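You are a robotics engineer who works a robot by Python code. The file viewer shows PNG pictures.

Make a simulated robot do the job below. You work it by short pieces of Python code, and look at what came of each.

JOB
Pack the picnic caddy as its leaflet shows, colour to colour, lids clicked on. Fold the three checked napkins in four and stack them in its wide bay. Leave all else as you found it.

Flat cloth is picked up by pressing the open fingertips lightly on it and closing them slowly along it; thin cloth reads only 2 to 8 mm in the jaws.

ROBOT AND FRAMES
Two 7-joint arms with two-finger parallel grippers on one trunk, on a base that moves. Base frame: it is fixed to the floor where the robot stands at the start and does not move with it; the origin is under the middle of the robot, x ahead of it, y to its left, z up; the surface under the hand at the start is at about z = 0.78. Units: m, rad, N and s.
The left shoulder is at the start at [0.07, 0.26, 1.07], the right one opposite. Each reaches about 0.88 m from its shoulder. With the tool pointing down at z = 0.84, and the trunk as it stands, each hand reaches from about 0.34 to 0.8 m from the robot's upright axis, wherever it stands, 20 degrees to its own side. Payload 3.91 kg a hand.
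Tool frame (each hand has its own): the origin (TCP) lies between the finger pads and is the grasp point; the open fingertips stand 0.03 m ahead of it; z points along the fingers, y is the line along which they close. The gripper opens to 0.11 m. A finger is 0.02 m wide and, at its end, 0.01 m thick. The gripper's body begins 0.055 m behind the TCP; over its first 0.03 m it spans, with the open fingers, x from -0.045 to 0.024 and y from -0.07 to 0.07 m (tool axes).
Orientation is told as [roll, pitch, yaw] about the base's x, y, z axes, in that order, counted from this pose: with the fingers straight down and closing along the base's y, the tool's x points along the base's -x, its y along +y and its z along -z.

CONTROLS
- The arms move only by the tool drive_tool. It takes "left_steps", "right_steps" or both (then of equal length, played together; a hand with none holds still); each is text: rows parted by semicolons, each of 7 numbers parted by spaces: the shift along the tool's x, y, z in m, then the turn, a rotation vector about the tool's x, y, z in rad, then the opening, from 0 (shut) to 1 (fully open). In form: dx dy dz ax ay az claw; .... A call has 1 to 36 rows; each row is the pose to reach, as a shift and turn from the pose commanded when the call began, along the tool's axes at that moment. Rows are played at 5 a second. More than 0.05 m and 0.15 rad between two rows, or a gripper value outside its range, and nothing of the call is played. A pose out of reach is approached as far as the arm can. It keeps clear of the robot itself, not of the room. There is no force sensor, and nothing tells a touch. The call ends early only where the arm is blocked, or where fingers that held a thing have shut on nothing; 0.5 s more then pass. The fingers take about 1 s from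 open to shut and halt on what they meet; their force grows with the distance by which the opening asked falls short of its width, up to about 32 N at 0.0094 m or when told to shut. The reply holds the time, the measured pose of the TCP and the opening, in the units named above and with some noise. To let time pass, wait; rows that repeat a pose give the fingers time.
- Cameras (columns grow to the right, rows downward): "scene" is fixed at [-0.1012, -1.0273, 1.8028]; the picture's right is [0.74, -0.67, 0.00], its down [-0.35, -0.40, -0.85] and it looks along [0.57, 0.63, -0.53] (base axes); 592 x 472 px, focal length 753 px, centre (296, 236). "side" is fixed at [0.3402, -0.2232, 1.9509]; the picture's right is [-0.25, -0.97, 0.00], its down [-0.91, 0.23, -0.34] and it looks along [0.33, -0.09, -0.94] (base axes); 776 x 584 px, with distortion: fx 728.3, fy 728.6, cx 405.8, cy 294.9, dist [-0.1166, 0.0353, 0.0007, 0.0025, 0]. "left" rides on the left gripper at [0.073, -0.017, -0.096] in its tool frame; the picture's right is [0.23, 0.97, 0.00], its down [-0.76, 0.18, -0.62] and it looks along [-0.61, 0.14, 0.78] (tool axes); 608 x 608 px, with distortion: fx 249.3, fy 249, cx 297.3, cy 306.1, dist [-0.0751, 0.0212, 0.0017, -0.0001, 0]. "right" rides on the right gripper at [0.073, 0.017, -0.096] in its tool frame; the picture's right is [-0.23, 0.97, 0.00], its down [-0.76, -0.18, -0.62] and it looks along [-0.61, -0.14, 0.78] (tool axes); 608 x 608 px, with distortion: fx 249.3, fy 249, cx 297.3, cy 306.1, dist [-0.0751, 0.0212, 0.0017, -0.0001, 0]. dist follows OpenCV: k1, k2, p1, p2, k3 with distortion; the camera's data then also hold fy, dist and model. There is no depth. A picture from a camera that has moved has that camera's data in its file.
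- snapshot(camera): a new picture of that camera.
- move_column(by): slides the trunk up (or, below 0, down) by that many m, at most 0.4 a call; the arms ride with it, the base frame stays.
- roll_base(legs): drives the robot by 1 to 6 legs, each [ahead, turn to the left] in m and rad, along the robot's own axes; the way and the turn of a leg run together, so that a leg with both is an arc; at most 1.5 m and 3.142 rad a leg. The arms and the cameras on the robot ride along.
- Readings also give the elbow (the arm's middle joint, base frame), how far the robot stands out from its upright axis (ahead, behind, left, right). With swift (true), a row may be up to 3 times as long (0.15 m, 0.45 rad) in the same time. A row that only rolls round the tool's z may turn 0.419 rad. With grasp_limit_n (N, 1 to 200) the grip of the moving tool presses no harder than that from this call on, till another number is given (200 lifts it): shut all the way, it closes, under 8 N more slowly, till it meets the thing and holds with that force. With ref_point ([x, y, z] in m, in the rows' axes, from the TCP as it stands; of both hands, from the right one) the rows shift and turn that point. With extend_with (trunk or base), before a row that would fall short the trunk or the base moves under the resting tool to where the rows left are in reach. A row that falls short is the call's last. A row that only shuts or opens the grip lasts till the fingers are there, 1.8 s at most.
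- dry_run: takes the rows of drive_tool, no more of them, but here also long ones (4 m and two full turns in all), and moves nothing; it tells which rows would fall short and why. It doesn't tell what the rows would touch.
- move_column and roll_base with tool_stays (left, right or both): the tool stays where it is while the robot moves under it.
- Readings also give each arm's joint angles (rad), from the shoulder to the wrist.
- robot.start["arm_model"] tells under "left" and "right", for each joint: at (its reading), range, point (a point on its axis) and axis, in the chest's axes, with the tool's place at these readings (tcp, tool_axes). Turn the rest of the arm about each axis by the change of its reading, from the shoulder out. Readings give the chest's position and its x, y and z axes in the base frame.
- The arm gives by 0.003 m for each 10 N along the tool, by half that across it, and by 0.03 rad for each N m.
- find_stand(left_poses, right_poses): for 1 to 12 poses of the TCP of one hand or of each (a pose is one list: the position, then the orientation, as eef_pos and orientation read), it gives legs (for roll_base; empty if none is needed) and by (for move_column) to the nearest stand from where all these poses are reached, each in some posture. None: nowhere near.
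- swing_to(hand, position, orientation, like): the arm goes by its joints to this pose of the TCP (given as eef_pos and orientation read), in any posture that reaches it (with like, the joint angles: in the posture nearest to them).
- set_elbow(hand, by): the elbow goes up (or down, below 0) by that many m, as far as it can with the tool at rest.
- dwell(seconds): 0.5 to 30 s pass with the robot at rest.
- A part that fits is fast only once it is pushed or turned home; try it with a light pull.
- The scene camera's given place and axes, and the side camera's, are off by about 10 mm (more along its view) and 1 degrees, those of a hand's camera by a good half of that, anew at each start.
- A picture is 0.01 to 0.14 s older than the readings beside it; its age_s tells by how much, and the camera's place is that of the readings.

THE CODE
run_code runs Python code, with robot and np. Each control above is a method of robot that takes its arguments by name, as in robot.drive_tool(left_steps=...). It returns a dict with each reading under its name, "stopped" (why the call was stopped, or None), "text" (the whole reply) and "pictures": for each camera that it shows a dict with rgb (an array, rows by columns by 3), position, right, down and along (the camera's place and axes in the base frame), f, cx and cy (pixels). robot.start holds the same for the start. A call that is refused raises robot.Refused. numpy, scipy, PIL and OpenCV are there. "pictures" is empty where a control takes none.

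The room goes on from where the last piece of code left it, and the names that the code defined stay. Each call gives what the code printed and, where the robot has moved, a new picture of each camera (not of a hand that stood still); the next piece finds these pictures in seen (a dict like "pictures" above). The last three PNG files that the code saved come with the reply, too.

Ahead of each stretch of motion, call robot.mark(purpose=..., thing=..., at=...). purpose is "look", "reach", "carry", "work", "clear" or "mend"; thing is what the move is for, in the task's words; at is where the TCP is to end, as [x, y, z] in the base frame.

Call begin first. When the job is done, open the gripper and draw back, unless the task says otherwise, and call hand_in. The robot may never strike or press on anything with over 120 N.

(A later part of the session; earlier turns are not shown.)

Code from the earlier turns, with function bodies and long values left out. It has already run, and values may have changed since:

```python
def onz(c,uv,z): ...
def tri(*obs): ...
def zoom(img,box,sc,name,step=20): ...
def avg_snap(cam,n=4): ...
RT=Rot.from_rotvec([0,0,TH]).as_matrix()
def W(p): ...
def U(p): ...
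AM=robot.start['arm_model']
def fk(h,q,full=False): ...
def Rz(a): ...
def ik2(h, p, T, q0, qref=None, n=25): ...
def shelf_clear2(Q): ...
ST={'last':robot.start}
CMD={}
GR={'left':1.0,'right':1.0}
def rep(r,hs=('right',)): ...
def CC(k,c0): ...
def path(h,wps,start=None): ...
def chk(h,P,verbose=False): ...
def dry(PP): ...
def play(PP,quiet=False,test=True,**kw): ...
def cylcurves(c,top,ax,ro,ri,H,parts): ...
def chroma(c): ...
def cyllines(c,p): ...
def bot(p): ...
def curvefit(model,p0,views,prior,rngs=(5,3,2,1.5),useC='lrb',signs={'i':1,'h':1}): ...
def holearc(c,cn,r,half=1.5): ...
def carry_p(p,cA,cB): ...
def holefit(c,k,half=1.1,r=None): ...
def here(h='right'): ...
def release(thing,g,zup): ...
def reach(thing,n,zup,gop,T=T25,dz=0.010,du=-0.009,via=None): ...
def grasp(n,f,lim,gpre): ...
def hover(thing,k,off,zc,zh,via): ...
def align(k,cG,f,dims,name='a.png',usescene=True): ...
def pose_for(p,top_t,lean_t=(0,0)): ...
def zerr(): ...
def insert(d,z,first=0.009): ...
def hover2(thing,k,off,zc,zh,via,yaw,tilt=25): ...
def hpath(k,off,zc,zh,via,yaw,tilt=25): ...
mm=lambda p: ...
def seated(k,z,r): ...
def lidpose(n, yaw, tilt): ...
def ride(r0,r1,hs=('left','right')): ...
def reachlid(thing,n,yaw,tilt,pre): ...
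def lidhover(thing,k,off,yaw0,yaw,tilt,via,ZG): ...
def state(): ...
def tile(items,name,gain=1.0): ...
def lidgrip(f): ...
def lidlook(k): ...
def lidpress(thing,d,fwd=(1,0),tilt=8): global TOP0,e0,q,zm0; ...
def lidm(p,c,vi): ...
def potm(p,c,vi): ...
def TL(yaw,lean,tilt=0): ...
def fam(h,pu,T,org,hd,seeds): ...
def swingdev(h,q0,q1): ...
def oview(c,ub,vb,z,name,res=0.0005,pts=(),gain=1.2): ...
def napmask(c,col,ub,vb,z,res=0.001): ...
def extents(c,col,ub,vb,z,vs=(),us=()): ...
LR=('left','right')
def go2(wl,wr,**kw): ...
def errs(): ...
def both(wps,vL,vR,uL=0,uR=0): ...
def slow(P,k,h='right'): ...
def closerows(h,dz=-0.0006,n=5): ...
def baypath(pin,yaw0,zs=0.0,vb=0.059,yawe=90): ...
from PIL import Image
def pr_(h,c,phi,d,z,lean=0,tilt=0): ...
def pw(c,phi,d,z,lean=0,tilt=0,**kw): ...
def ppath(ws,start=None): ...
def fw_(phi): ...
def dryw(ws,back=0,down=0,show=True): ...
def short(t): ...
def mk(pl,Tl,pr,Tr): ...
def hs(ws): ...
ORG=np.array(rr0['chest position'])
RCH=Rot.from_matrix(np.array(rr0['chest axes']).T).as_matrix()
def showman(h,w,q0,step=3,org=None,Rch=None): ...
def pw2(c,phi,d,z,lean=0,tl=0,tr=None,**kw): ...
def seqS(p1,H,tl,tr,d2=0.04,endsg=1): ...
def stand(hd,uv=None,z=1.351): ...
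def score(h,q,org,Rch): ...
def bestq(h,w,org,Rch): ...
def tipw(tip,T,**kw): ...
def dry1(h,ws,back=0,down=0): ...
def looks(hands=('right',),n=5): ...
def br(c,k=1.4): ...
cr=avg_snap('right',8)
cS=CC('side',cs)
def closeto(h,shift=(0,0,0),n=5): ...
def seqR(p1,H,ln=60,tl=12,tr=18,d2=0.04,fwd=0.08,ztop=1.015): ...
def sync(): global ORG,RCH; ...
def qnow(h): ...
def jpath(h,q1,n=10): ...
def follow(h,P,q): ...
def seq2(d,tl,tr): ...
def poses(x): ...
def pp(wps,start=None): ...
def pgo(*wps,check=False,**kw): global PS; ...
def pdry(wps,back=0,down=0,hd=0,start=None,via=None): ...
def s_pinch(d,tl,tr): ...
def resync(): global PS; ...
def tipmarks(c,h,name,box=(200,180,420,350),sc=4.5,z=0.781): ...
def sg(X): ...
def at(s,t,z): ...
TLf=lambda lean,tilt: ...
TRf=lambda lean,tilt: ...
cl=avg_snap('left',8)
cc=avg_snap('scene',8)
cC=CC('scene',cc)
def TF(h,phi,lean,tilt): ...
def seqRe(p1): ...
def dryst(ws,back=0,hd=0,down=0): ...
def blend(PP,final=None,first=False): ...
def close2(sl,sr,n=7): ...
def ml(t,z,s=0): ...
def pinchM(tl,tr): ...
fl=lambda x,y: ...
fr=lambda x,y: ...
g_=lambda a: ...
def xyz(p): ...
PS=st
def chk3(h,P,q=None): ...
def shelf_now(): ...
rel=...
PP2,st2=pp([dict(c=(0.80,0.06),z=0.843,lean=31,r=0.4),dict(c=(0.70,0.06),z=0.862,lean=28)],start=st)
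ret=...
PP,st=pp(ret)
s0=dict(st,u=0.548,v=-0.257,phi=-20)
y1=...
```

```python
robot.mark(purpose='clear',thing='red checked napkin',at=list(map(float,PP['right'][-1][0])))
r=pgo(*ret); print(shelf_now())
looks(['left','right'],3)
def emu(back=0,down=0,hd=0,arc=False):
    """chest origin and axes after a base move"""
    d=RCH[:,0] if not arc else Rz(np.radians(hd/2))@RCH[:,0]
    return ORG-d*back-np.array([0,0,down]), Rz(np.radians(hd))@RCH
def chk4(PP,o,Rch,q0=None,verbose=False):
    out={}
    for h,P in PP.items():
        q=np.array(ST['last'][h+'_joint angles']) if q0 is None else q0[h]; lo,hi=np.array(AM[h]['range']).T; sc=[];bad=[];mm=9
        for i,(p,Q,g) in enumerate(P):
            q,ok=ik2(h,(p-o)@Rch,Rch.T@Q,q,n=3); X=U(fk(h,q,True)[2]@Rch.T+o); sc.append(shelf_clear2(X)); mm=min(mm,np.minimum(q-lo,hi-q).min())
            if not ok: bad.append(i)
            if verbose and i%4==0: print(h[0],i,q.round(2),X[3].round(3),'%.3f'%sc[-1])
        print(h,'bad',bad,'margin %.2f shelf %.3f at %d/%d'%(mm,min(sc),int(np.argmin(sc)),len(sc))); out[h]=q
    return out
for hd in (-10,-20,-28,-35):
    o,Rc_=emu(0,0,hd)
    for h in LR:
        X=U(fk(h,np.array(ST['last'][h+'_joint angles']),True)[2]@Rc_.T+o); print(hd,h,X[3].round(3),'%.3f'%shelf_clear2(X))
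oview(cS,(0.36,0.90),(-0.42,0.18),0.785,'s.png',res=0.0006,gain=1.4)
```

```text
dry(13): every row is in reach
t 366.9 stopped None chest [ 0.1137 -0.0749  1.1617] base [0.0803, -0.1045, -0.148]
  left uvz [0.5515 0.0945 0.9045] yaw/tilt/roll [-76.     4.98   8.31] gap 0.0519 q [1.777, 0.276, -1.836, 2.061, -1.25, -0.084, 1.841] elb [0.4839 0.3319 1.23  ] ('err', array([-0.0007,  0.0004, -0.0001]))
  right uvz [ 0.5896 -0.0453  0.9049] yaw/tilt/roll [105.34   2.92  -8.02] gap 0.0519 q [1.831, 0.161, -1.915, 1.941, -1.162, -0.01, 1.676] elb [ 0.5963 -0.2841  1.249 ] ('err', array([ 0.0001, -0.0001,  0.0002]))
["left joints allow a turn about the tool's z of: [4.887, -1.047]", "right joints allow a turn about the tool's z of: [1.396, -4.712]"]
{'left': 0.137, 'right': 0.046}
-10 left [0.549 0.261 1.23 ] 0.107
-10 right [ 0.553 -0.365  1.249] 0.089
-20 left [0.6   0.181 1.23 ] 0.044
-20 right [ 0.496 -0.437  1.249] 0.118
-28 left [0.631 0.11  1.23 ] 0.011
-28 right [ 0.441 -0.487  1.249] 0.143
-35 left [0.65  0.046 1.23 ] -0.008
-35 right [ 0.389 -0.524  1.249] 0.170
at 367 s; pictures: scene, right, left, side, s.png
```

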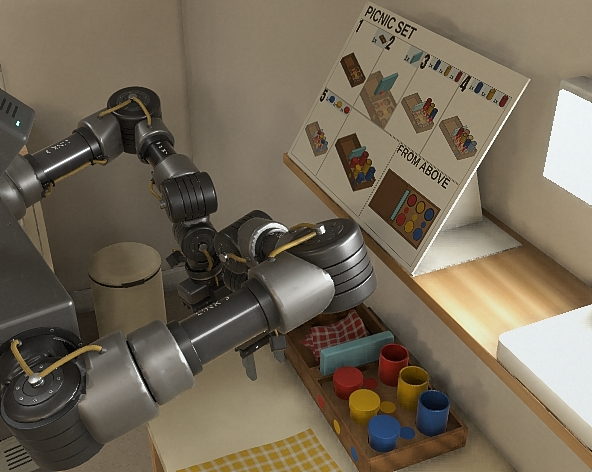

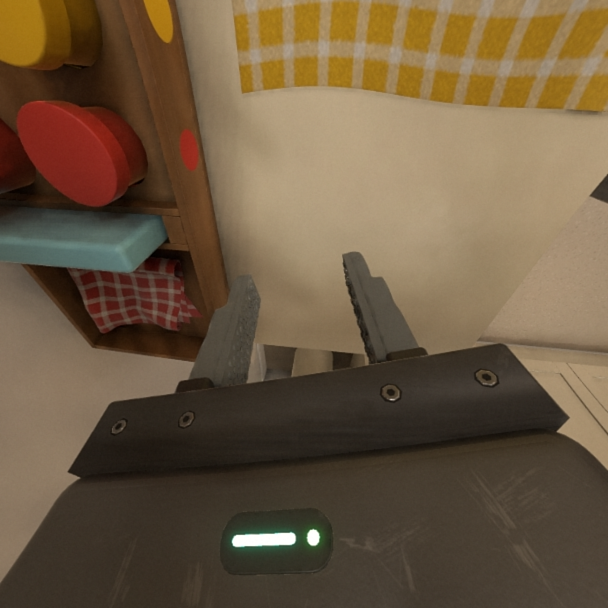

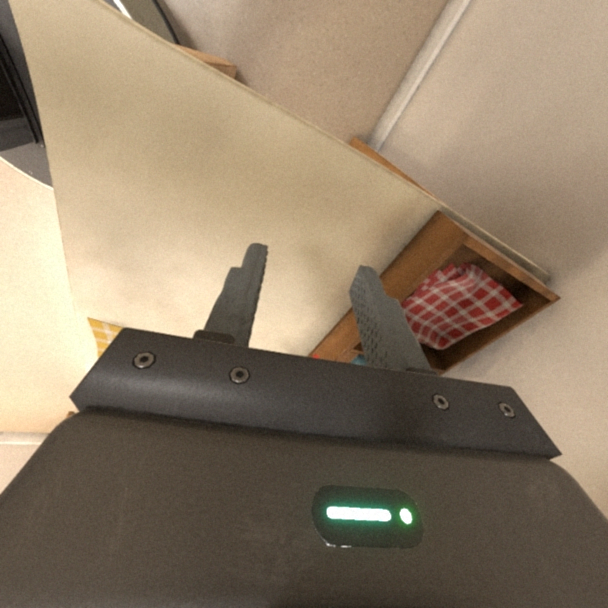

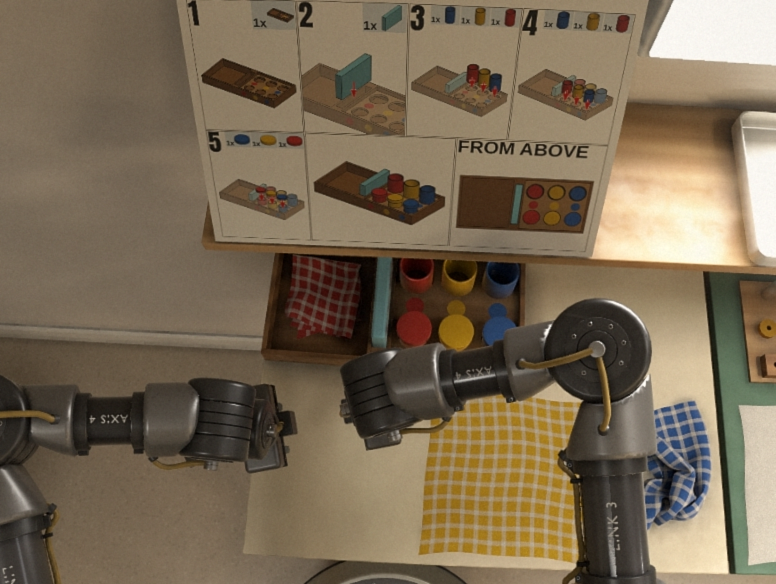

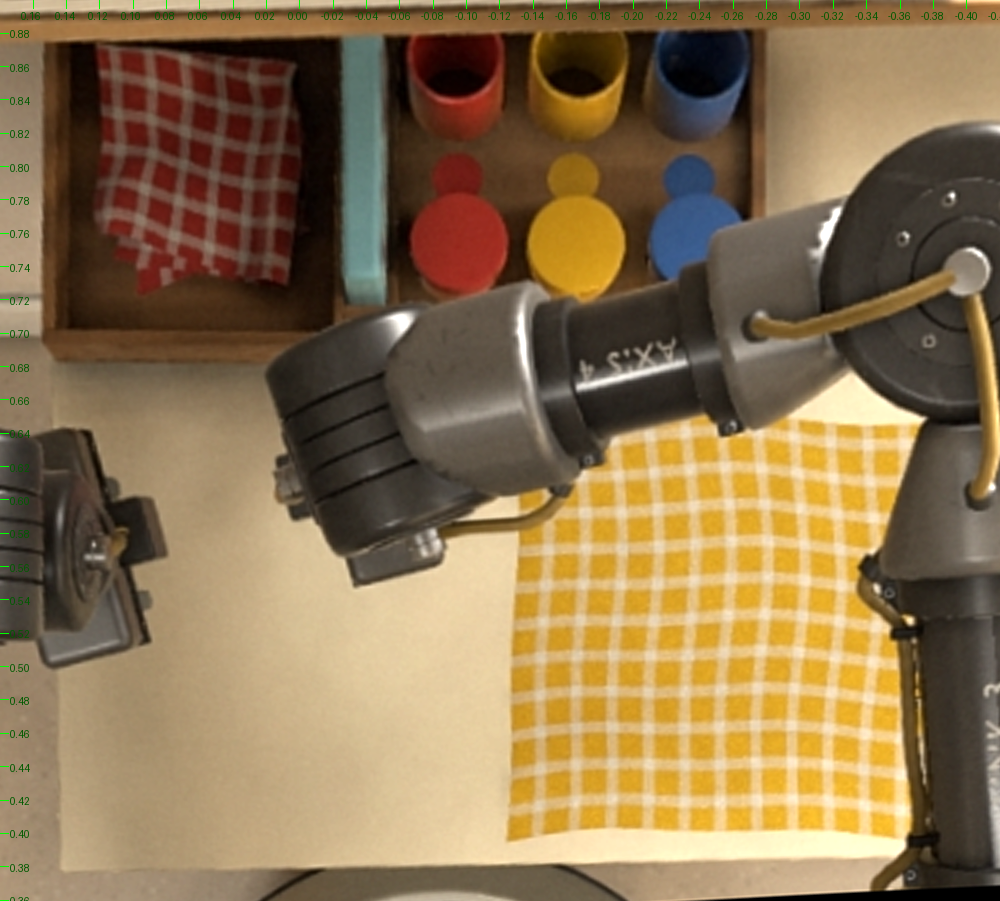

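```python
looks(['left','right'],8); cl=avg_snap('left',10); cr=avg_snap('right',10); cL=CC('left',cl); cR=CC('right',cr)
zoom(g_(cl['rgb']),(390,245,540,365),7,'l.png',10)
zoom(g_(cr['rgb']),(60,240,220,350),7,'r.png',10)
zoom(g_(cc['rgb']),(285,295,385,375),10,'s.png',10)
```

```text
at 367 s; pictures: l.png, r.png, s.png
```

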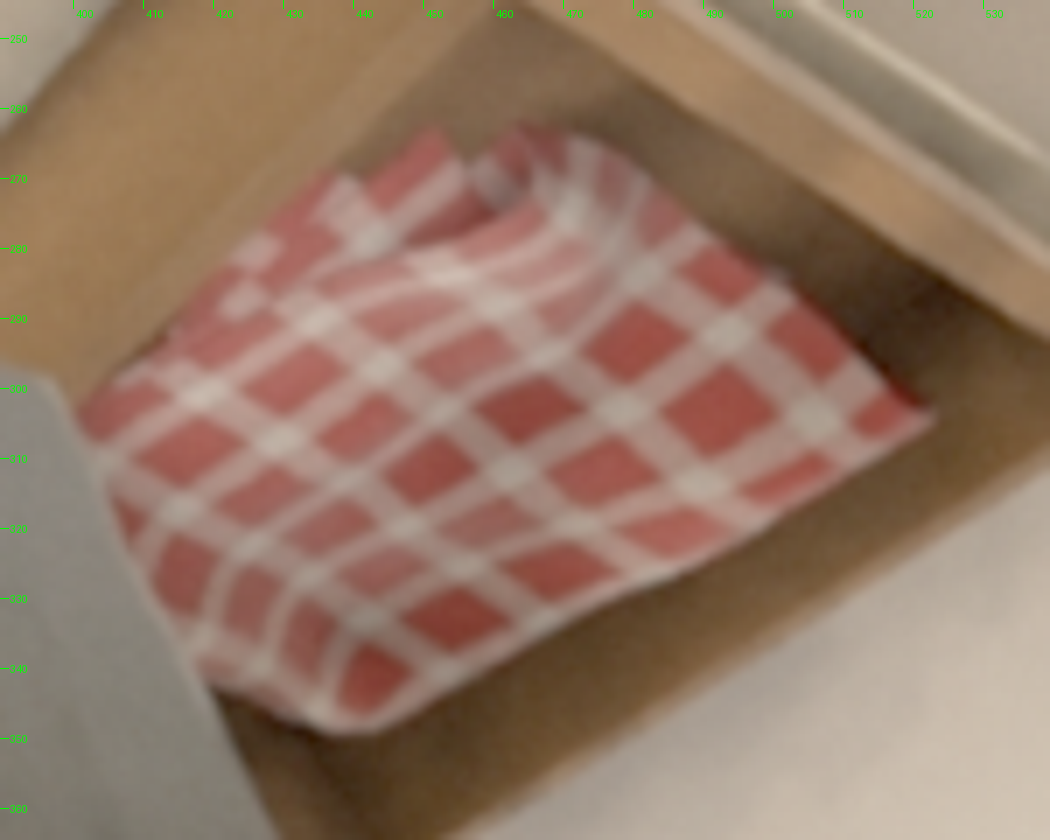

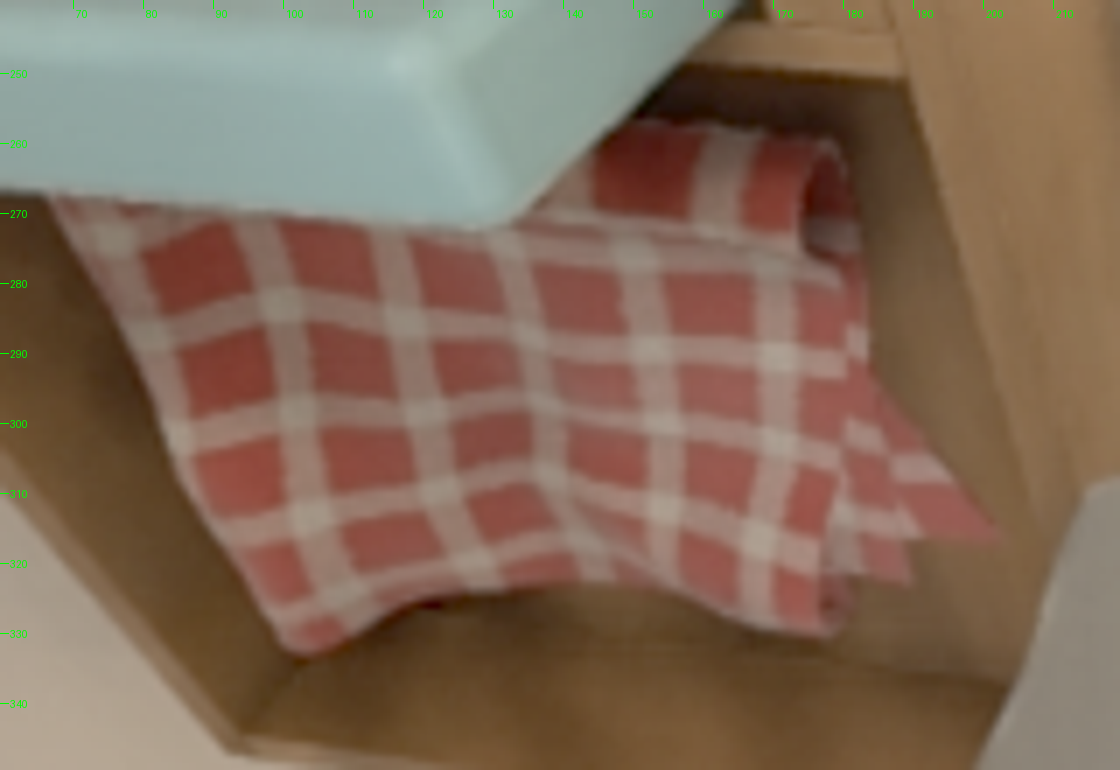

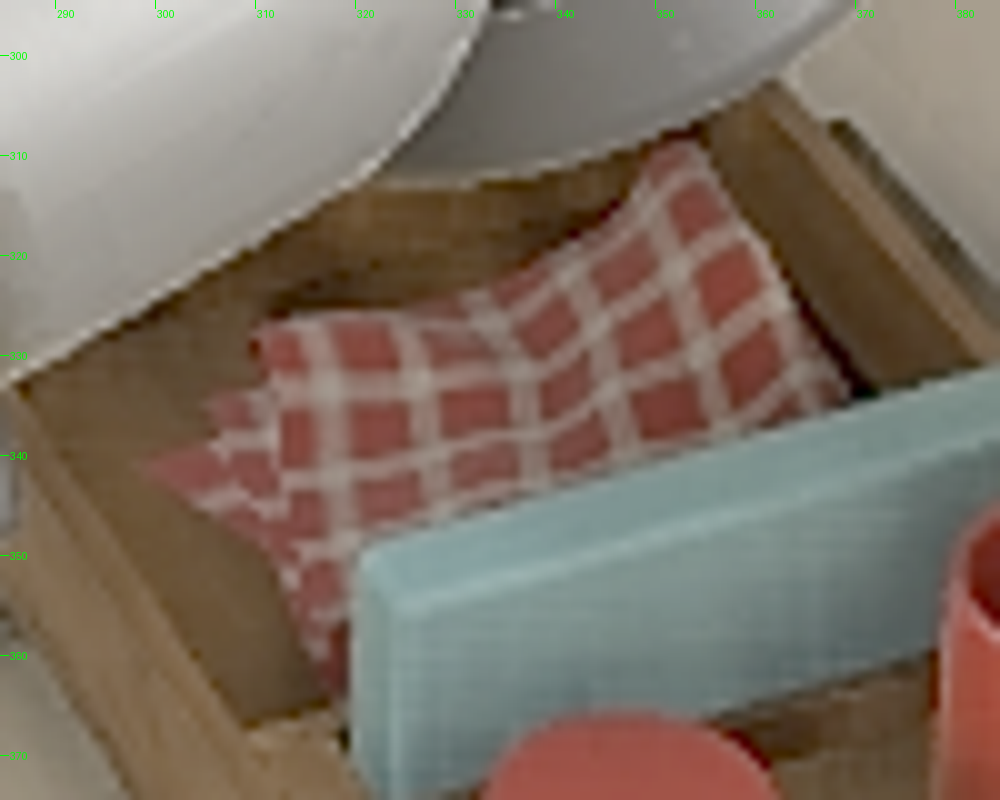

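```python
fL=lambda x,y:(x/7+390-.5,y/7+245-.5); fR=lambda x,y:(x/7+60-.5,y/7+240-.5); fC=lambda x,y:(x/10+285-.5,y/10+295-.5)
X,e=tri((cL,fL(432,127)),(cR,fR(912,582)),(cC,fC(203,405))); print('2nd corner',U(X),e)
X,e=tri((cR,fR(1003,540)),(cC,fC(142,465))); print('3rd corner',U(X),e)
X,e=tri((cL,fL(935,413)),(cR,fR(297,655)),(cC,fC(685,140))); print('far left fold',U(X),e)
X,e=tri((cL,fL(568,215)),(cR,fR(760,543)),(cC,fC(335,385))); print('stripe cross near top corner',U(X),e)
X,e=tri((cL,fL(568,137)),(cR,fR(828,635)),(cC,fC(258,328))); print('top corner?',U(X),e)
print('dark corner',U(onz(cL,fL(520,125),0.788)))
X,e=tri((cL,fL(513,472)),(cR,fR(420,412))); print('mid',U(X),e)
X,e=tri((cL,fL(620,410)),(cR,fR(432,492))); print('mid',U(X),e)
```

```text
2nd corner [0.7433 0.1106 0.7867] [0.0008, 0.0016, 0.0008]
3rd corner [0.7227 0.0965 0.7875] [0.0004, 0.0004]
far left fold [0.8576 0.1171 0.8158] [0.0017, 0.0015, 0.0011]
stripe cross near top corner [0.7748 0.108  0.7869] [0.0047, 0.0012, 0.0038]
top corner? [0.7604 0.121  0.7934] [0.0014, 0.0016, 0.0002]
dark corner [0.7548 0.1178 0.788 ]
mid [0.8158 0.0663 0.7993] [0.0013, 0.0013]
mid [0.8228 0.086  0.7992] [0.0018, 0.0018]
at 367 s; pictures: none, as the robot has not moved
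```

```python
T=TF('left',0,18,0)
home=dict(p=U(CMD['left'][0]),T=RT.T@CMD['left'][1])
w=[tipw((0.70,0.09,0.852),T,g=0.0,r=0.025),tipw((0.738,0.089,0.815),T,r=0.01),tipw((0.738,0.089,0.7888),T,v=0.01),tipw((0.756,0.096,0.7888),T,v=0.004),tipw((0.756,0.096,0.7888),T,n=1),tipw((0.752,0.096,0.84),T,v=0.02)]
P=path('left',w); chk('left',P)
robot.mark(purpose='work',thing='red checked napkin',at=list(map(float,W(w[3]['p']))))
r=play({'left':P})
looks(['left','right'],3)
zoom(g_(cr['rgb']),(60,240,220,350),7,'r.png',10)
zoom(g_(cc['rgb']),(285,295,385,375),10,'s.png',10)
Image.fromarray(g_(cl['rgb'])).crop((60,80,520,420)).resize((1150,850),Image.BICUBIC).save('l.png')
```

```text
rows 19 bad [] margin 0.36 shelf 0.011 elbow z 1.15
dry(19): every row is in reach
t 371.1 stopped None chest [ 0.1135 -0.0751  1.1623] base [0.0803, -0.1045, -0.148]
  left uvz [0.742  0.0956 0.8693] yaw/tilt/roll [-90.27   0.    18.11] gap 0.0 q [1.705, 0.068, -2.012, 1.278, -1.035, -0.024, 1.063] elb [0.5086 0.2579 1.2   ] ('err', array([-0.0007, -0.0004,  0.0008]))
["left joints allow a turn about the tool's z of: [4.363, -2.269]"]
at 371 s; pictures: scene, left, side, r.png, s.png, l.png
```

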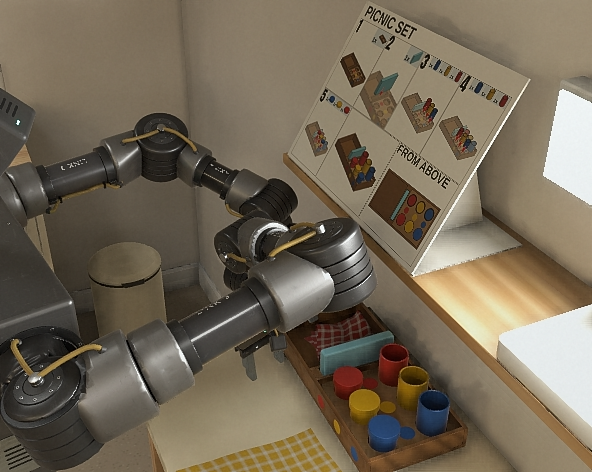

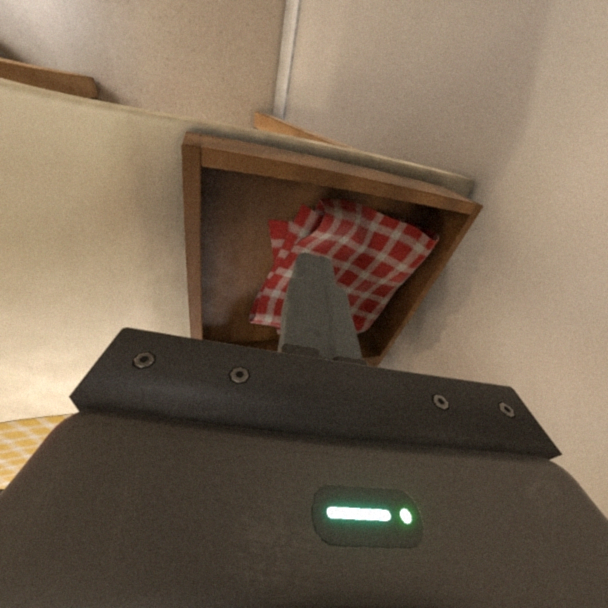

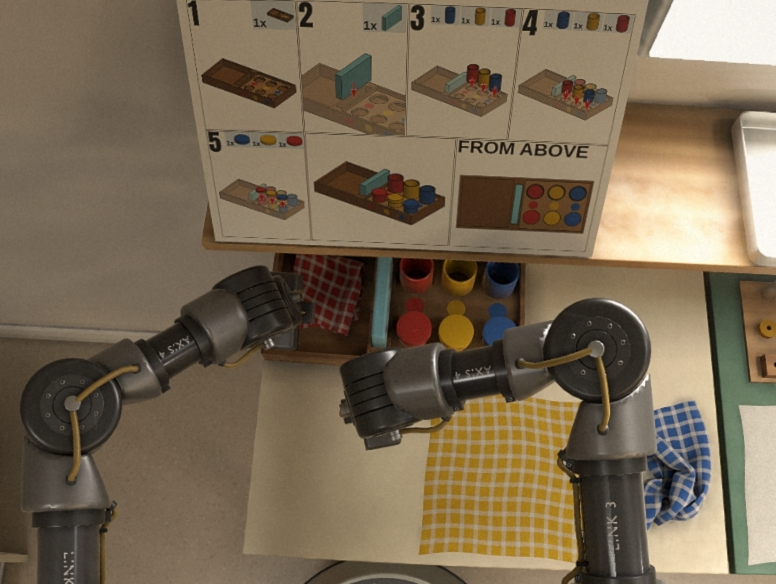

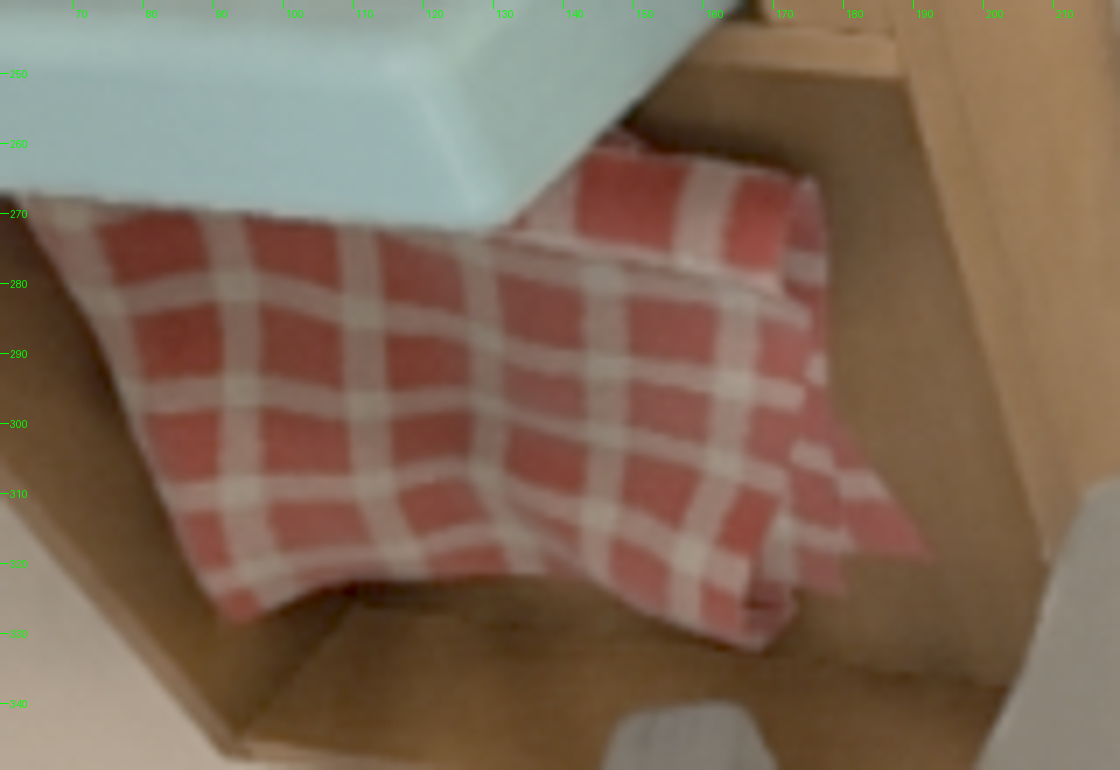

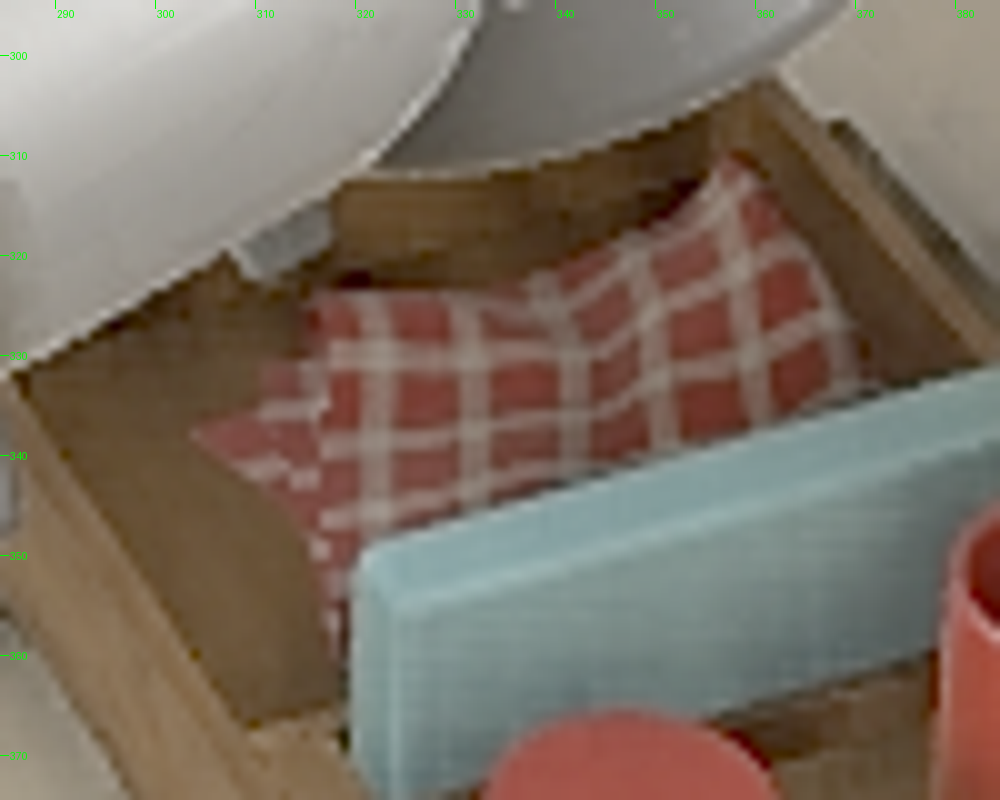

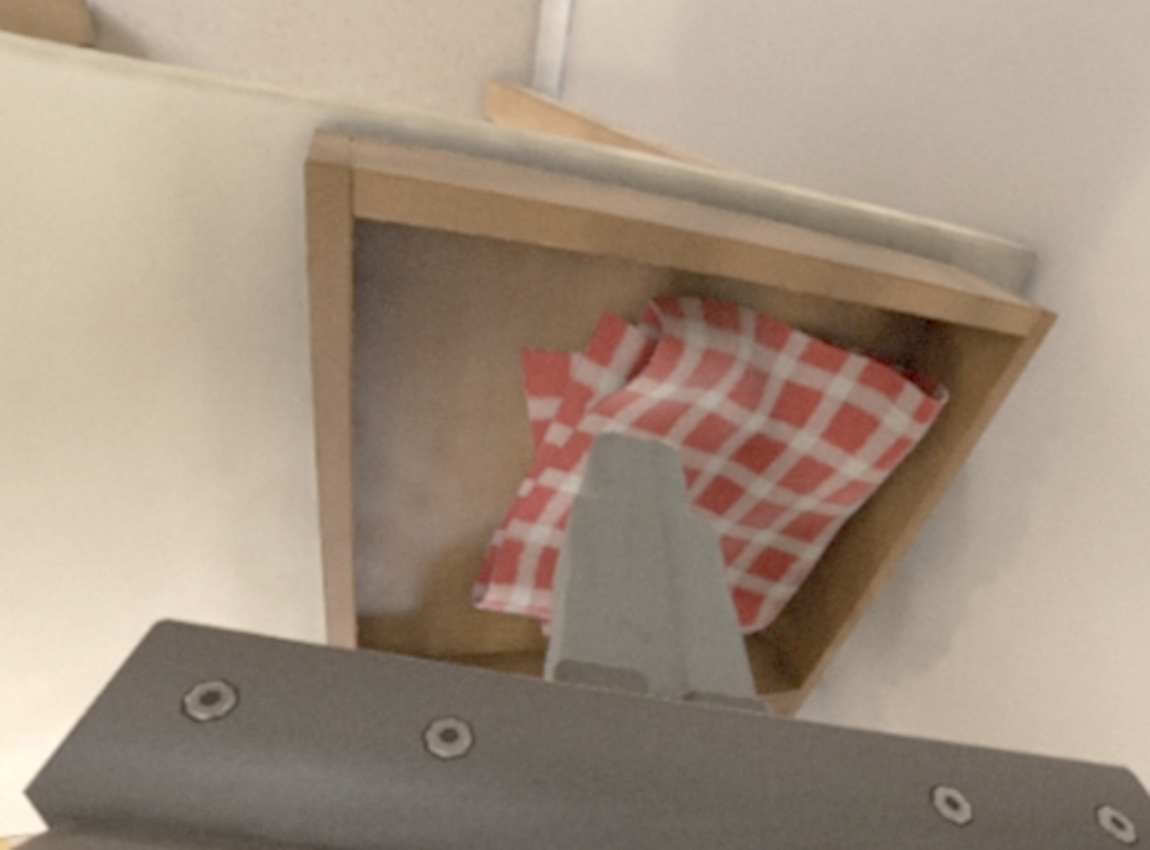

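```python
wb=[tipw((0.69,0.095,0.856),TF('left',3,18,0),r=0.03,g=0.02),dict(home,g=0.052)]
Pb=path('left',wb); qs=chk4({'left':Pb},ORG,RCH); qs['right']=np.array(ST['last']['right_joint angles'])
def rode(st,o,Rch,hd):
    c=U(Rch@RCH.T@(W([st['u'],st['v'],st['z']])-ORG)+o); return dict(st,u=c[0],v=c[1],z=c[2],phi=st['phi']+hd)
for back,hd in [(0.0,-25),(0.04,-28),(0.05,-32),(0.07,-35)]:
    o,Rc_=emu(back,0,hd,True); s0=rode(PS,o,Rc_,hd); print(back,hd,U(o).round(3),round(s0['u'],3),round(s0['v'],3))
    PP,_=pp(y1,s0); chk4(PP,o,Rc_,qs)
```

```text
left bad [] margin 0.38 shelf 0.017 at 0/7
0.0 -25 [ 0.114 -0.075  1.162] 0.574 -0.179
left bad [] margin 0.06 shelf 0.012 at 56/67
right bad [] margin 0.05 shelf 0.112 at 17/67
0.04 -28 [ 0.074 -0.072  1.162] 0.528 -0.201
left bad [] margin 0.16 shelf 0.018 at 55/66
right bad [] margin 0.22 shelf 0.116 at 16/66
0.05 -32 [ 0.064 -0.07   1.162] 0.508 -0.23
left bad [] margin 0.22 shelf 0.015 at 55/66
right bad [] margin 0.32 shelf 0.118 at 16/66
0.07 -35 [ 0.044 -0.066  1.162] 0.479 -0.249
left bad [] margin 0.25 shelf 0.016 at 55/66
right bad [] margin 0.35 shelf 0.118 at 16/66
at 371 s; pictures: none, as the robot has not moved
```

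```python
robot.mark(purpose='clear',thing='red checked napkin',at=list(map(float,Pb[-1][0])))
r=play({'left':Pb})
robot.mark(purpose='reach',thing='yellow checked napkin',at=list(map(float,W([0.525,-0.333,0.81]))))
sync(); o,Rc_=emu(0.06,0,-32,True); PS=rode(PS,o,Rc_,-32)
r=robot.roll_base(legs=[[-0.06,-np.radians(32)]]); ST['last']=r; rep(r,LR); resync(); PS['g']=0.052
for h in LR: GR[h]=0.052/0.11
print(shelf_now())
looks(['left','right'],3)
oview(cL,(0.36,0.70),(-0.42,-0.08),0.7808,'l.png',res=0.0004,gain=1.1)
oview(cR,(0.36,0.70),(-0.42,-0.08),0.7808,'r.png',res=0.0004,gain=1.2)
```

```text
dry(7): every row is in reach
t 373.0 stopped None chest [ 0.1139 -0.0748  1.1618] base [0.0803, -0.1045, -0.148]
  left uvz [0.5524 0.0944 0.9044] yaw/tilt/roll [-75.6    4.81   8.08] gap 0.0517 q [1.787, 0.271, -1.852, 2.054, -1.236, -0.075, 1.847] elb [0.4839 0.3288 1.233 ] ('err', array([ 0.0002,  0.0003, -0.0002]))
["left joints allow a turn about the tool's z of: [4.887, -1.047]"]
t 375.3 stopped None chest [ 0.0549 -0.0697  1.1619] base [0.0316, -0.0847, -0.701]
  left uvz [ 0.5163 -0.1581  0.9048] yaw/tilt/roll [-107.57    4.7     8.02] gap 0.0517 q [1.787, 0.269, -1.85, 2.054, -1.237, -0.073, 1.847] elb [0.5835 0.0773 1.233 ] ('err', array([-0.0359, -0.2521,  0.0002]))
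  right uvz [ 0.4743 -0.296   0.905 ] yaw/tilt/roll [73.42  2.92 -8.02] gap 0.0519 q [1.833, 0.159, -1.918, 1.943, -1.161, -0.01, 1.679] elb [ 0.3537 -0.5019  1.25  ] ('err', array([-0.1152, -0.2508,  0.0003]))
{'u': 0.4992, 'v': -0.2287, 'phi': -16.9395, 'd': 0.0701, 'z': 0.8753, 'lean': 8.0026, 'tl': 4.7416, 'tr': 2.9436, 'g': 0.052} res 0.0001
{'left': 0.059, 'right': 0.217}
at 375 s; pictures: scene, right, left, side, l.png, r.png
```

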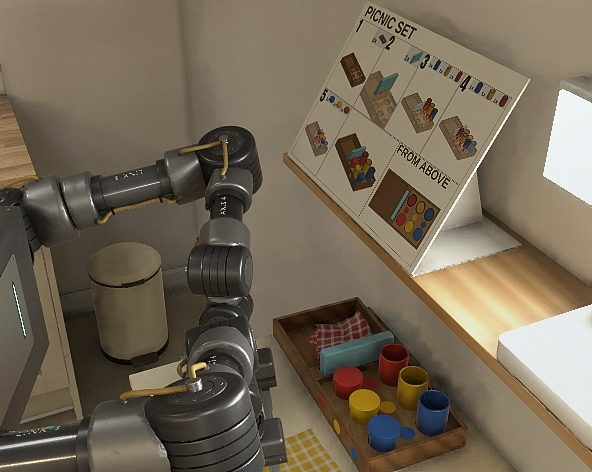

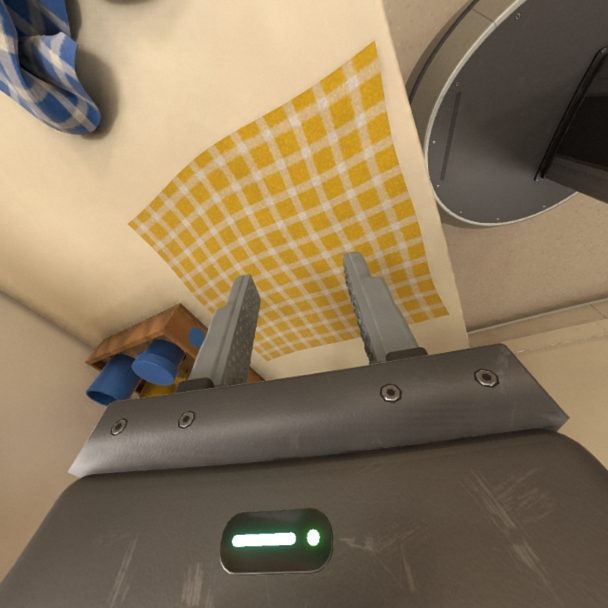

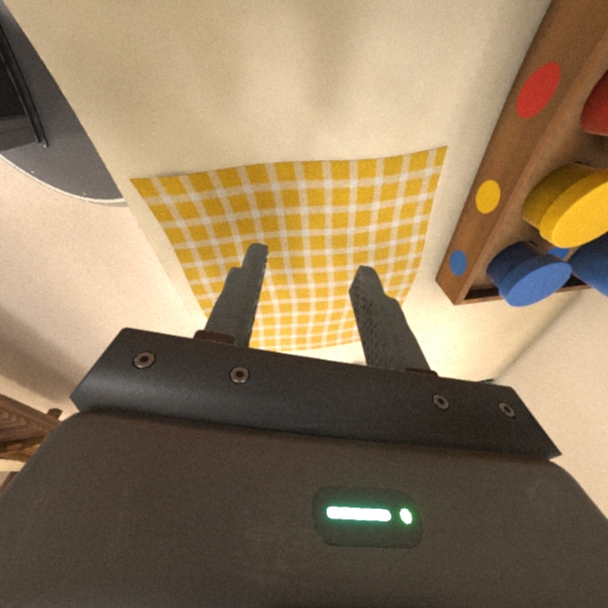

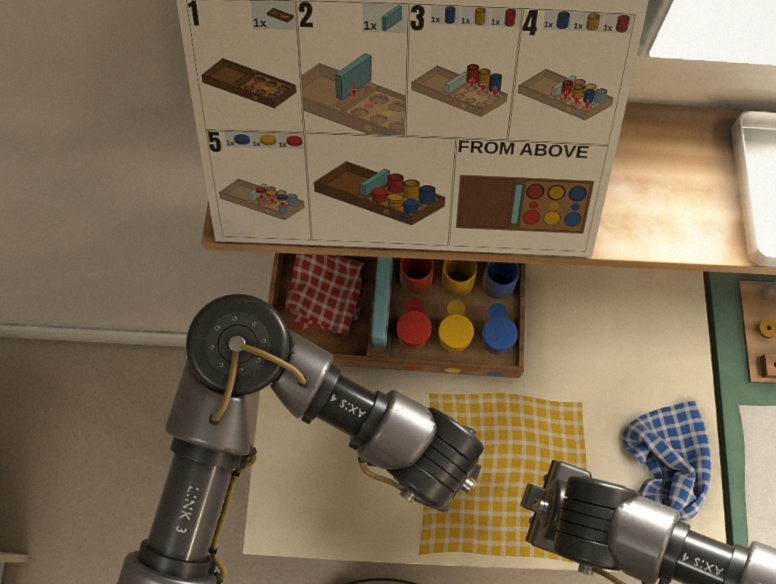

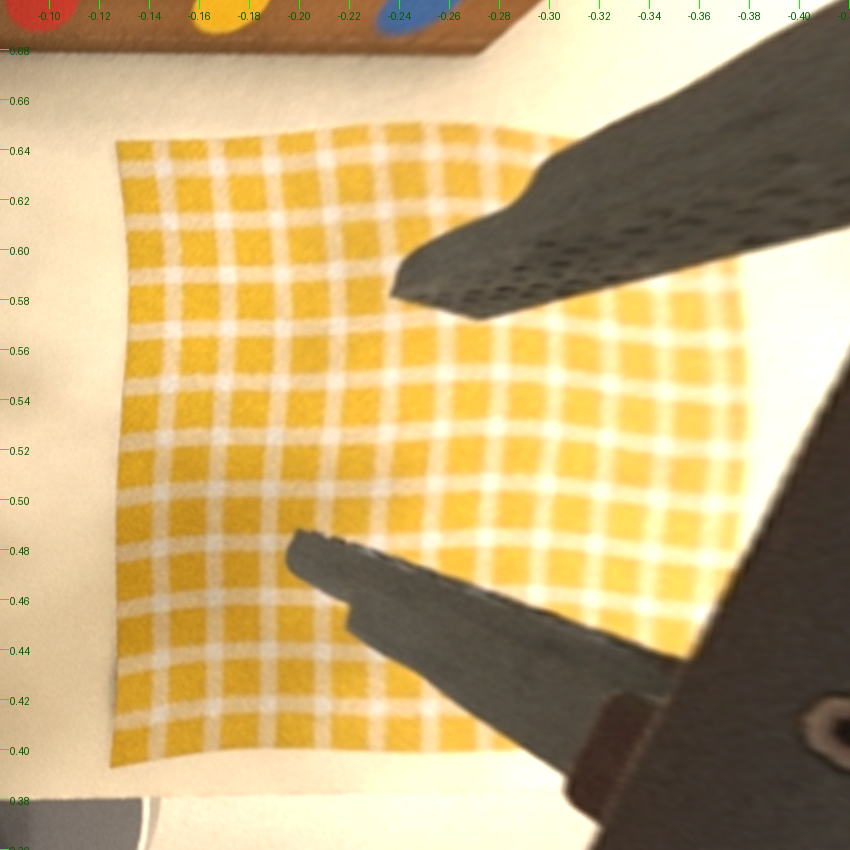

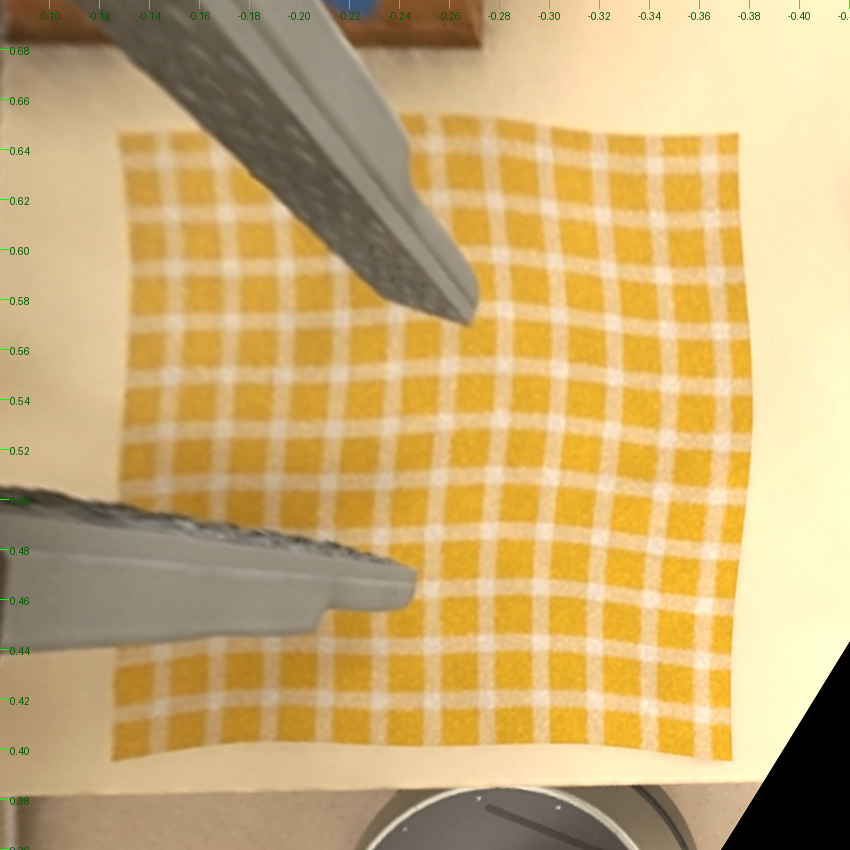

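```python
w=[dict(c=(0.5245,-0.253),phi=0.4,d=0.083,z=0.805,lean=0,tl=0,tr=0,g=0.052,r=0.3),dict(z=0.7792,s=0.01)]
PP,st=pp(w)
robot.mark(purpose='reach',thing='yellow checked napkin',at=list(map(float,PP['right'][-1][0])))
r=pgo(*w,check=True)
```

```text
rows 8 bad [] margin 0.36 shelf 0.066 elbow z 1.19
rows 8 bad [] margin 0.39 shelf 0.155 elbow z 1.18
dry(8): every row is in reach
t 377.3 stopped None chest [ 0.0547 -0.069   1.162 ] base [0.0316, -0.0846, -0.701]
  left uvz [ 0.5235 -0.1697  0.8109] yaw/tilt/roll [-89.7   -0.     0.11] gap 0.0517 q [1.587, 0.178, -1.92, 1.756, -1.229, -0.049, 1.953] elb [0.5816 0.0419 1.158 ] ('err', array([-0.0004,  0.0003,  0.0017]))
  right uvz [ 0.5256 -0.3356  0.811 ] yaw/tilt/roll [90.44  0.11  0.  ] gap 0.0519 q [1.665, 0.089, -2.08, 1.491, -1.077, 0.133, 1.026] elb [ 0.3737 -0.4827  1.182 ] ('err', array([0.0005, 0.0004, 0.0018]))
["left joints allow a turn about the tool's z of: [5.061, -1.047]", "right joints allow a turn about the tool's z of: [2.094, -4.189]"]
at 377 s; pictures: scene, right, left, side
```

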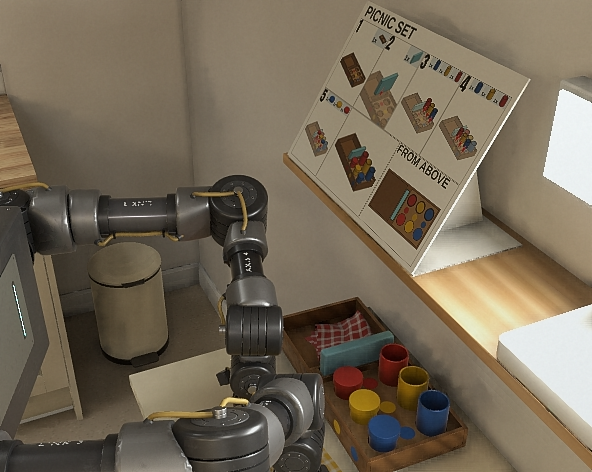

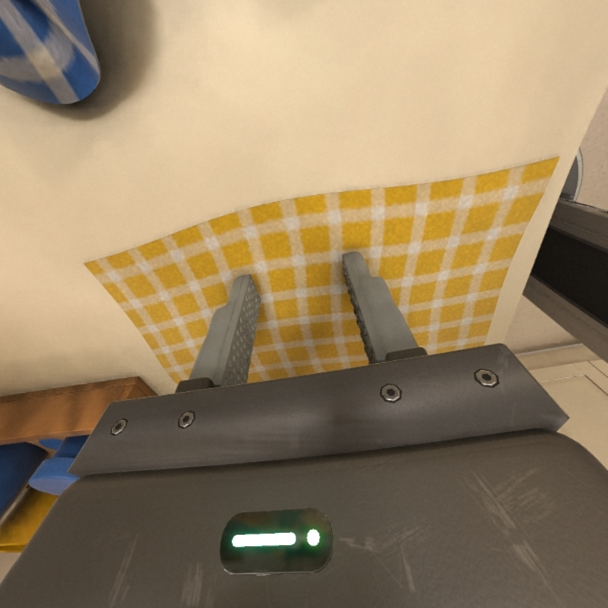

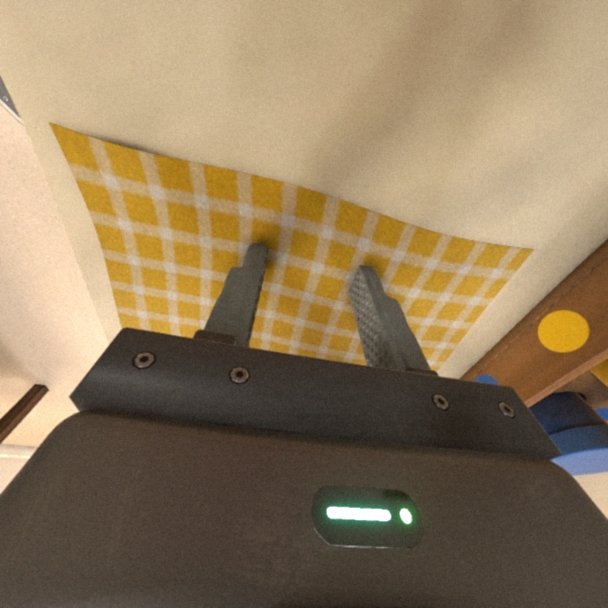

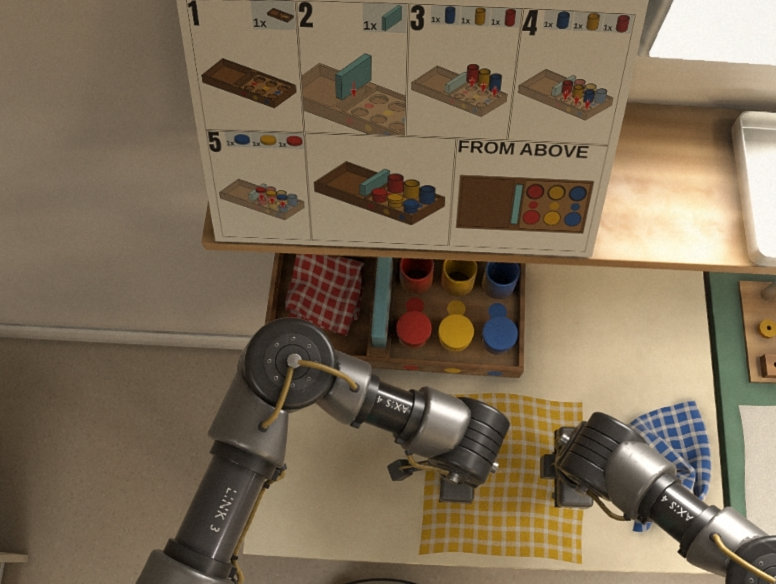

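```python
robot.mark(purpose='work',thing='yellow checked napkin',at=list(map(float,W([0.61,-0.31,0.93]))))
r=close2((0,0),(0,0),7); PS['g']=0; PS['z']=0.779
gaps=[r[h+'_gripper opening'] if h+'_gripper opening' in r else None for h in LR]
print([k for k in r.keys()])
```

```text
t 389.6 stopped None chest [ 0.0544 -0.0691  1.1618] base [0.0316, -0.0846, -0.701]
  left uvz [ 0.5235 -0.1698  0.8108] yaw/tilt/roll [-89.75   0.29   0.17] gap 0.0019 q [1.587, 0.182, -1.918, 1.759, -1.225, -0.054, 1.95] elb [0.5822 0.0432 1.157 ] ('err', array([-0.0004,  0.0002,  0.002 ]))
  right uvz [ 0.525  -0.3349  0.811 ] yaw/tilt/roll [90.73  0.11 -0.11] gap 0.002 q [1.665, 0.089, -2.079, 1.494, -1.077, 0.129, 1.023] elb [ 0.3737 -0.4827  1.182 ] ('err', array([-0.0001,  0.0011,  0.0022]))
["left joints allow a turn about the tool's z of: [5.061, -1.047]", "right joints allow a turn about the tool's z of: [2.094, -4.189]"]
['stopped', 'text', 'clock', 'left_eef_pos', 'left_orientation', 'left_finger_gap', 'left_joint angles', 'left_elbow', 'right_eef_pos', 'right_orientation', 'right_finger_gap', 'right_joint angles', 'right_elbow', "left joints allow a turn about the tool's z of", "right joints allow a turn about the tool's z of", 'trunk travel left (down, up)', 'robot x, y, heading', 'stands out', 'chest position', 'chest axes', 'pictures']
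at 390 s; pictures: scene, right, left, side
```

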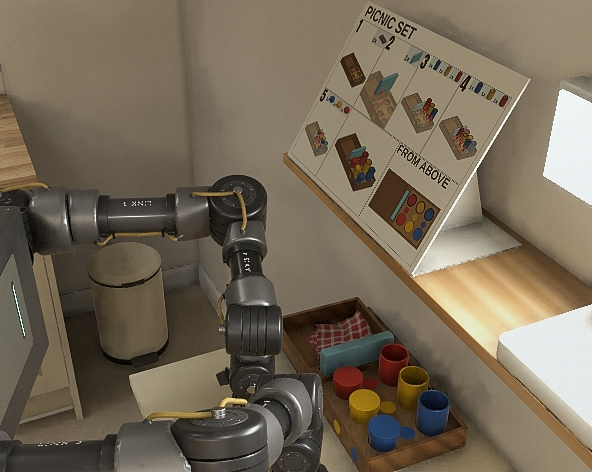

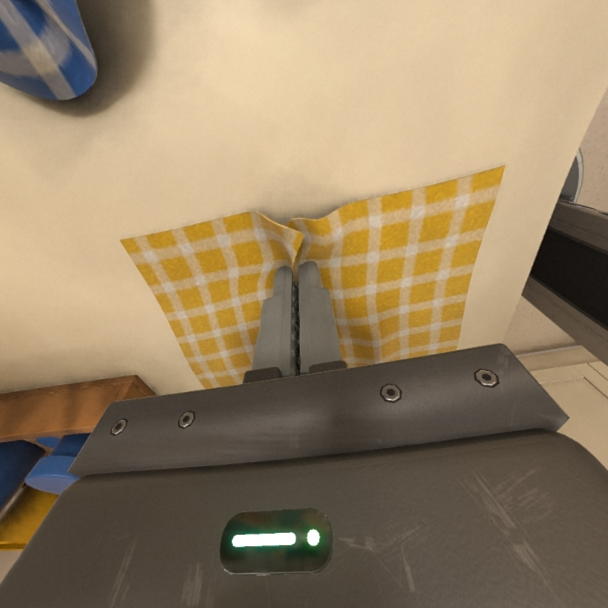

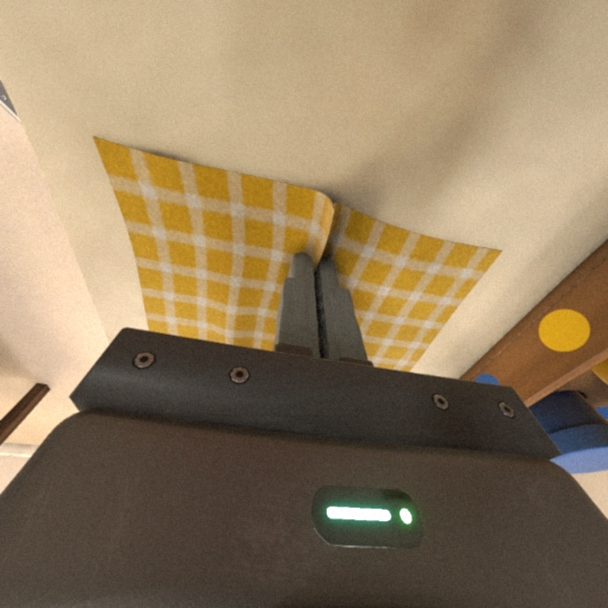

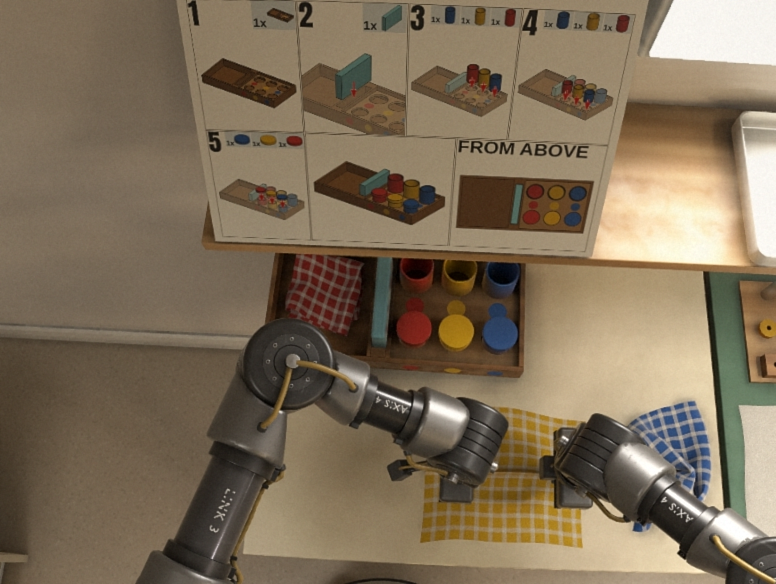

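```python
w=[dict(c=(0.53,-0.25),z=0.85,lean=4,r=0.4,s=0.02),dict(c=(0.605,-0.215),phi=12,z=0.90,lean=22,s=0.025)]
r=pgo(*w,check=True)
looks(['left','right'],1)
Image.fromarray(cl['rgb']).crop((100,80,520,400)).resize((1050,800),Image.BICUBIC).save('l.png')
Image.fromarray(cr['rgb']).crop((100,80,520,400)).resize((1050,800),Image.BICUBIC).save('r.png')
```

```text
rows 9 bad [] margin 0.32 shelf 0.065 elbow z 1.19
rows 9 bad [] margin 0.39 shelf 0.130 elbow z 1.19
dry(9): every row is in reach
t 391.9 stopped None chest [ 0.0554 -0.0694  1.1615] base [0.0316, -0.0846, -0.701]
  left uvz [ 0.5775 -0.1362  0.9275] yaw/tilt/roll [-78.18   0.    22.  ] gap 0.0019 q [1.979, 0.11, -2.1, 1.977, -1.26, -0.068, 2.384] elb [0.5509 0.0296 1.298 ] ('err', array([ 0.0008, -0.    , -0.0003]))
  right uvz [ 0.6115 -0.2985  0.9278] yaw/tilt/roll [102.13  -0.   -22.  ] gap 0.002 q [1.845, 0.098, -1.991, 1.546, -0.935, -0.012, 0.888] elb [ 0.3629 -0.482   1.252 ] ('err', array([ 0.0003,  0.0001, -0.    ]))
["left joints allow a turn about the tool's z of: [5.411, -0.524]", "right joints allow a turn about the tool's z of: [2.269, -4.189]"]
at 393 s; pictures: scene, right, left, side, l.png, r.png
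```

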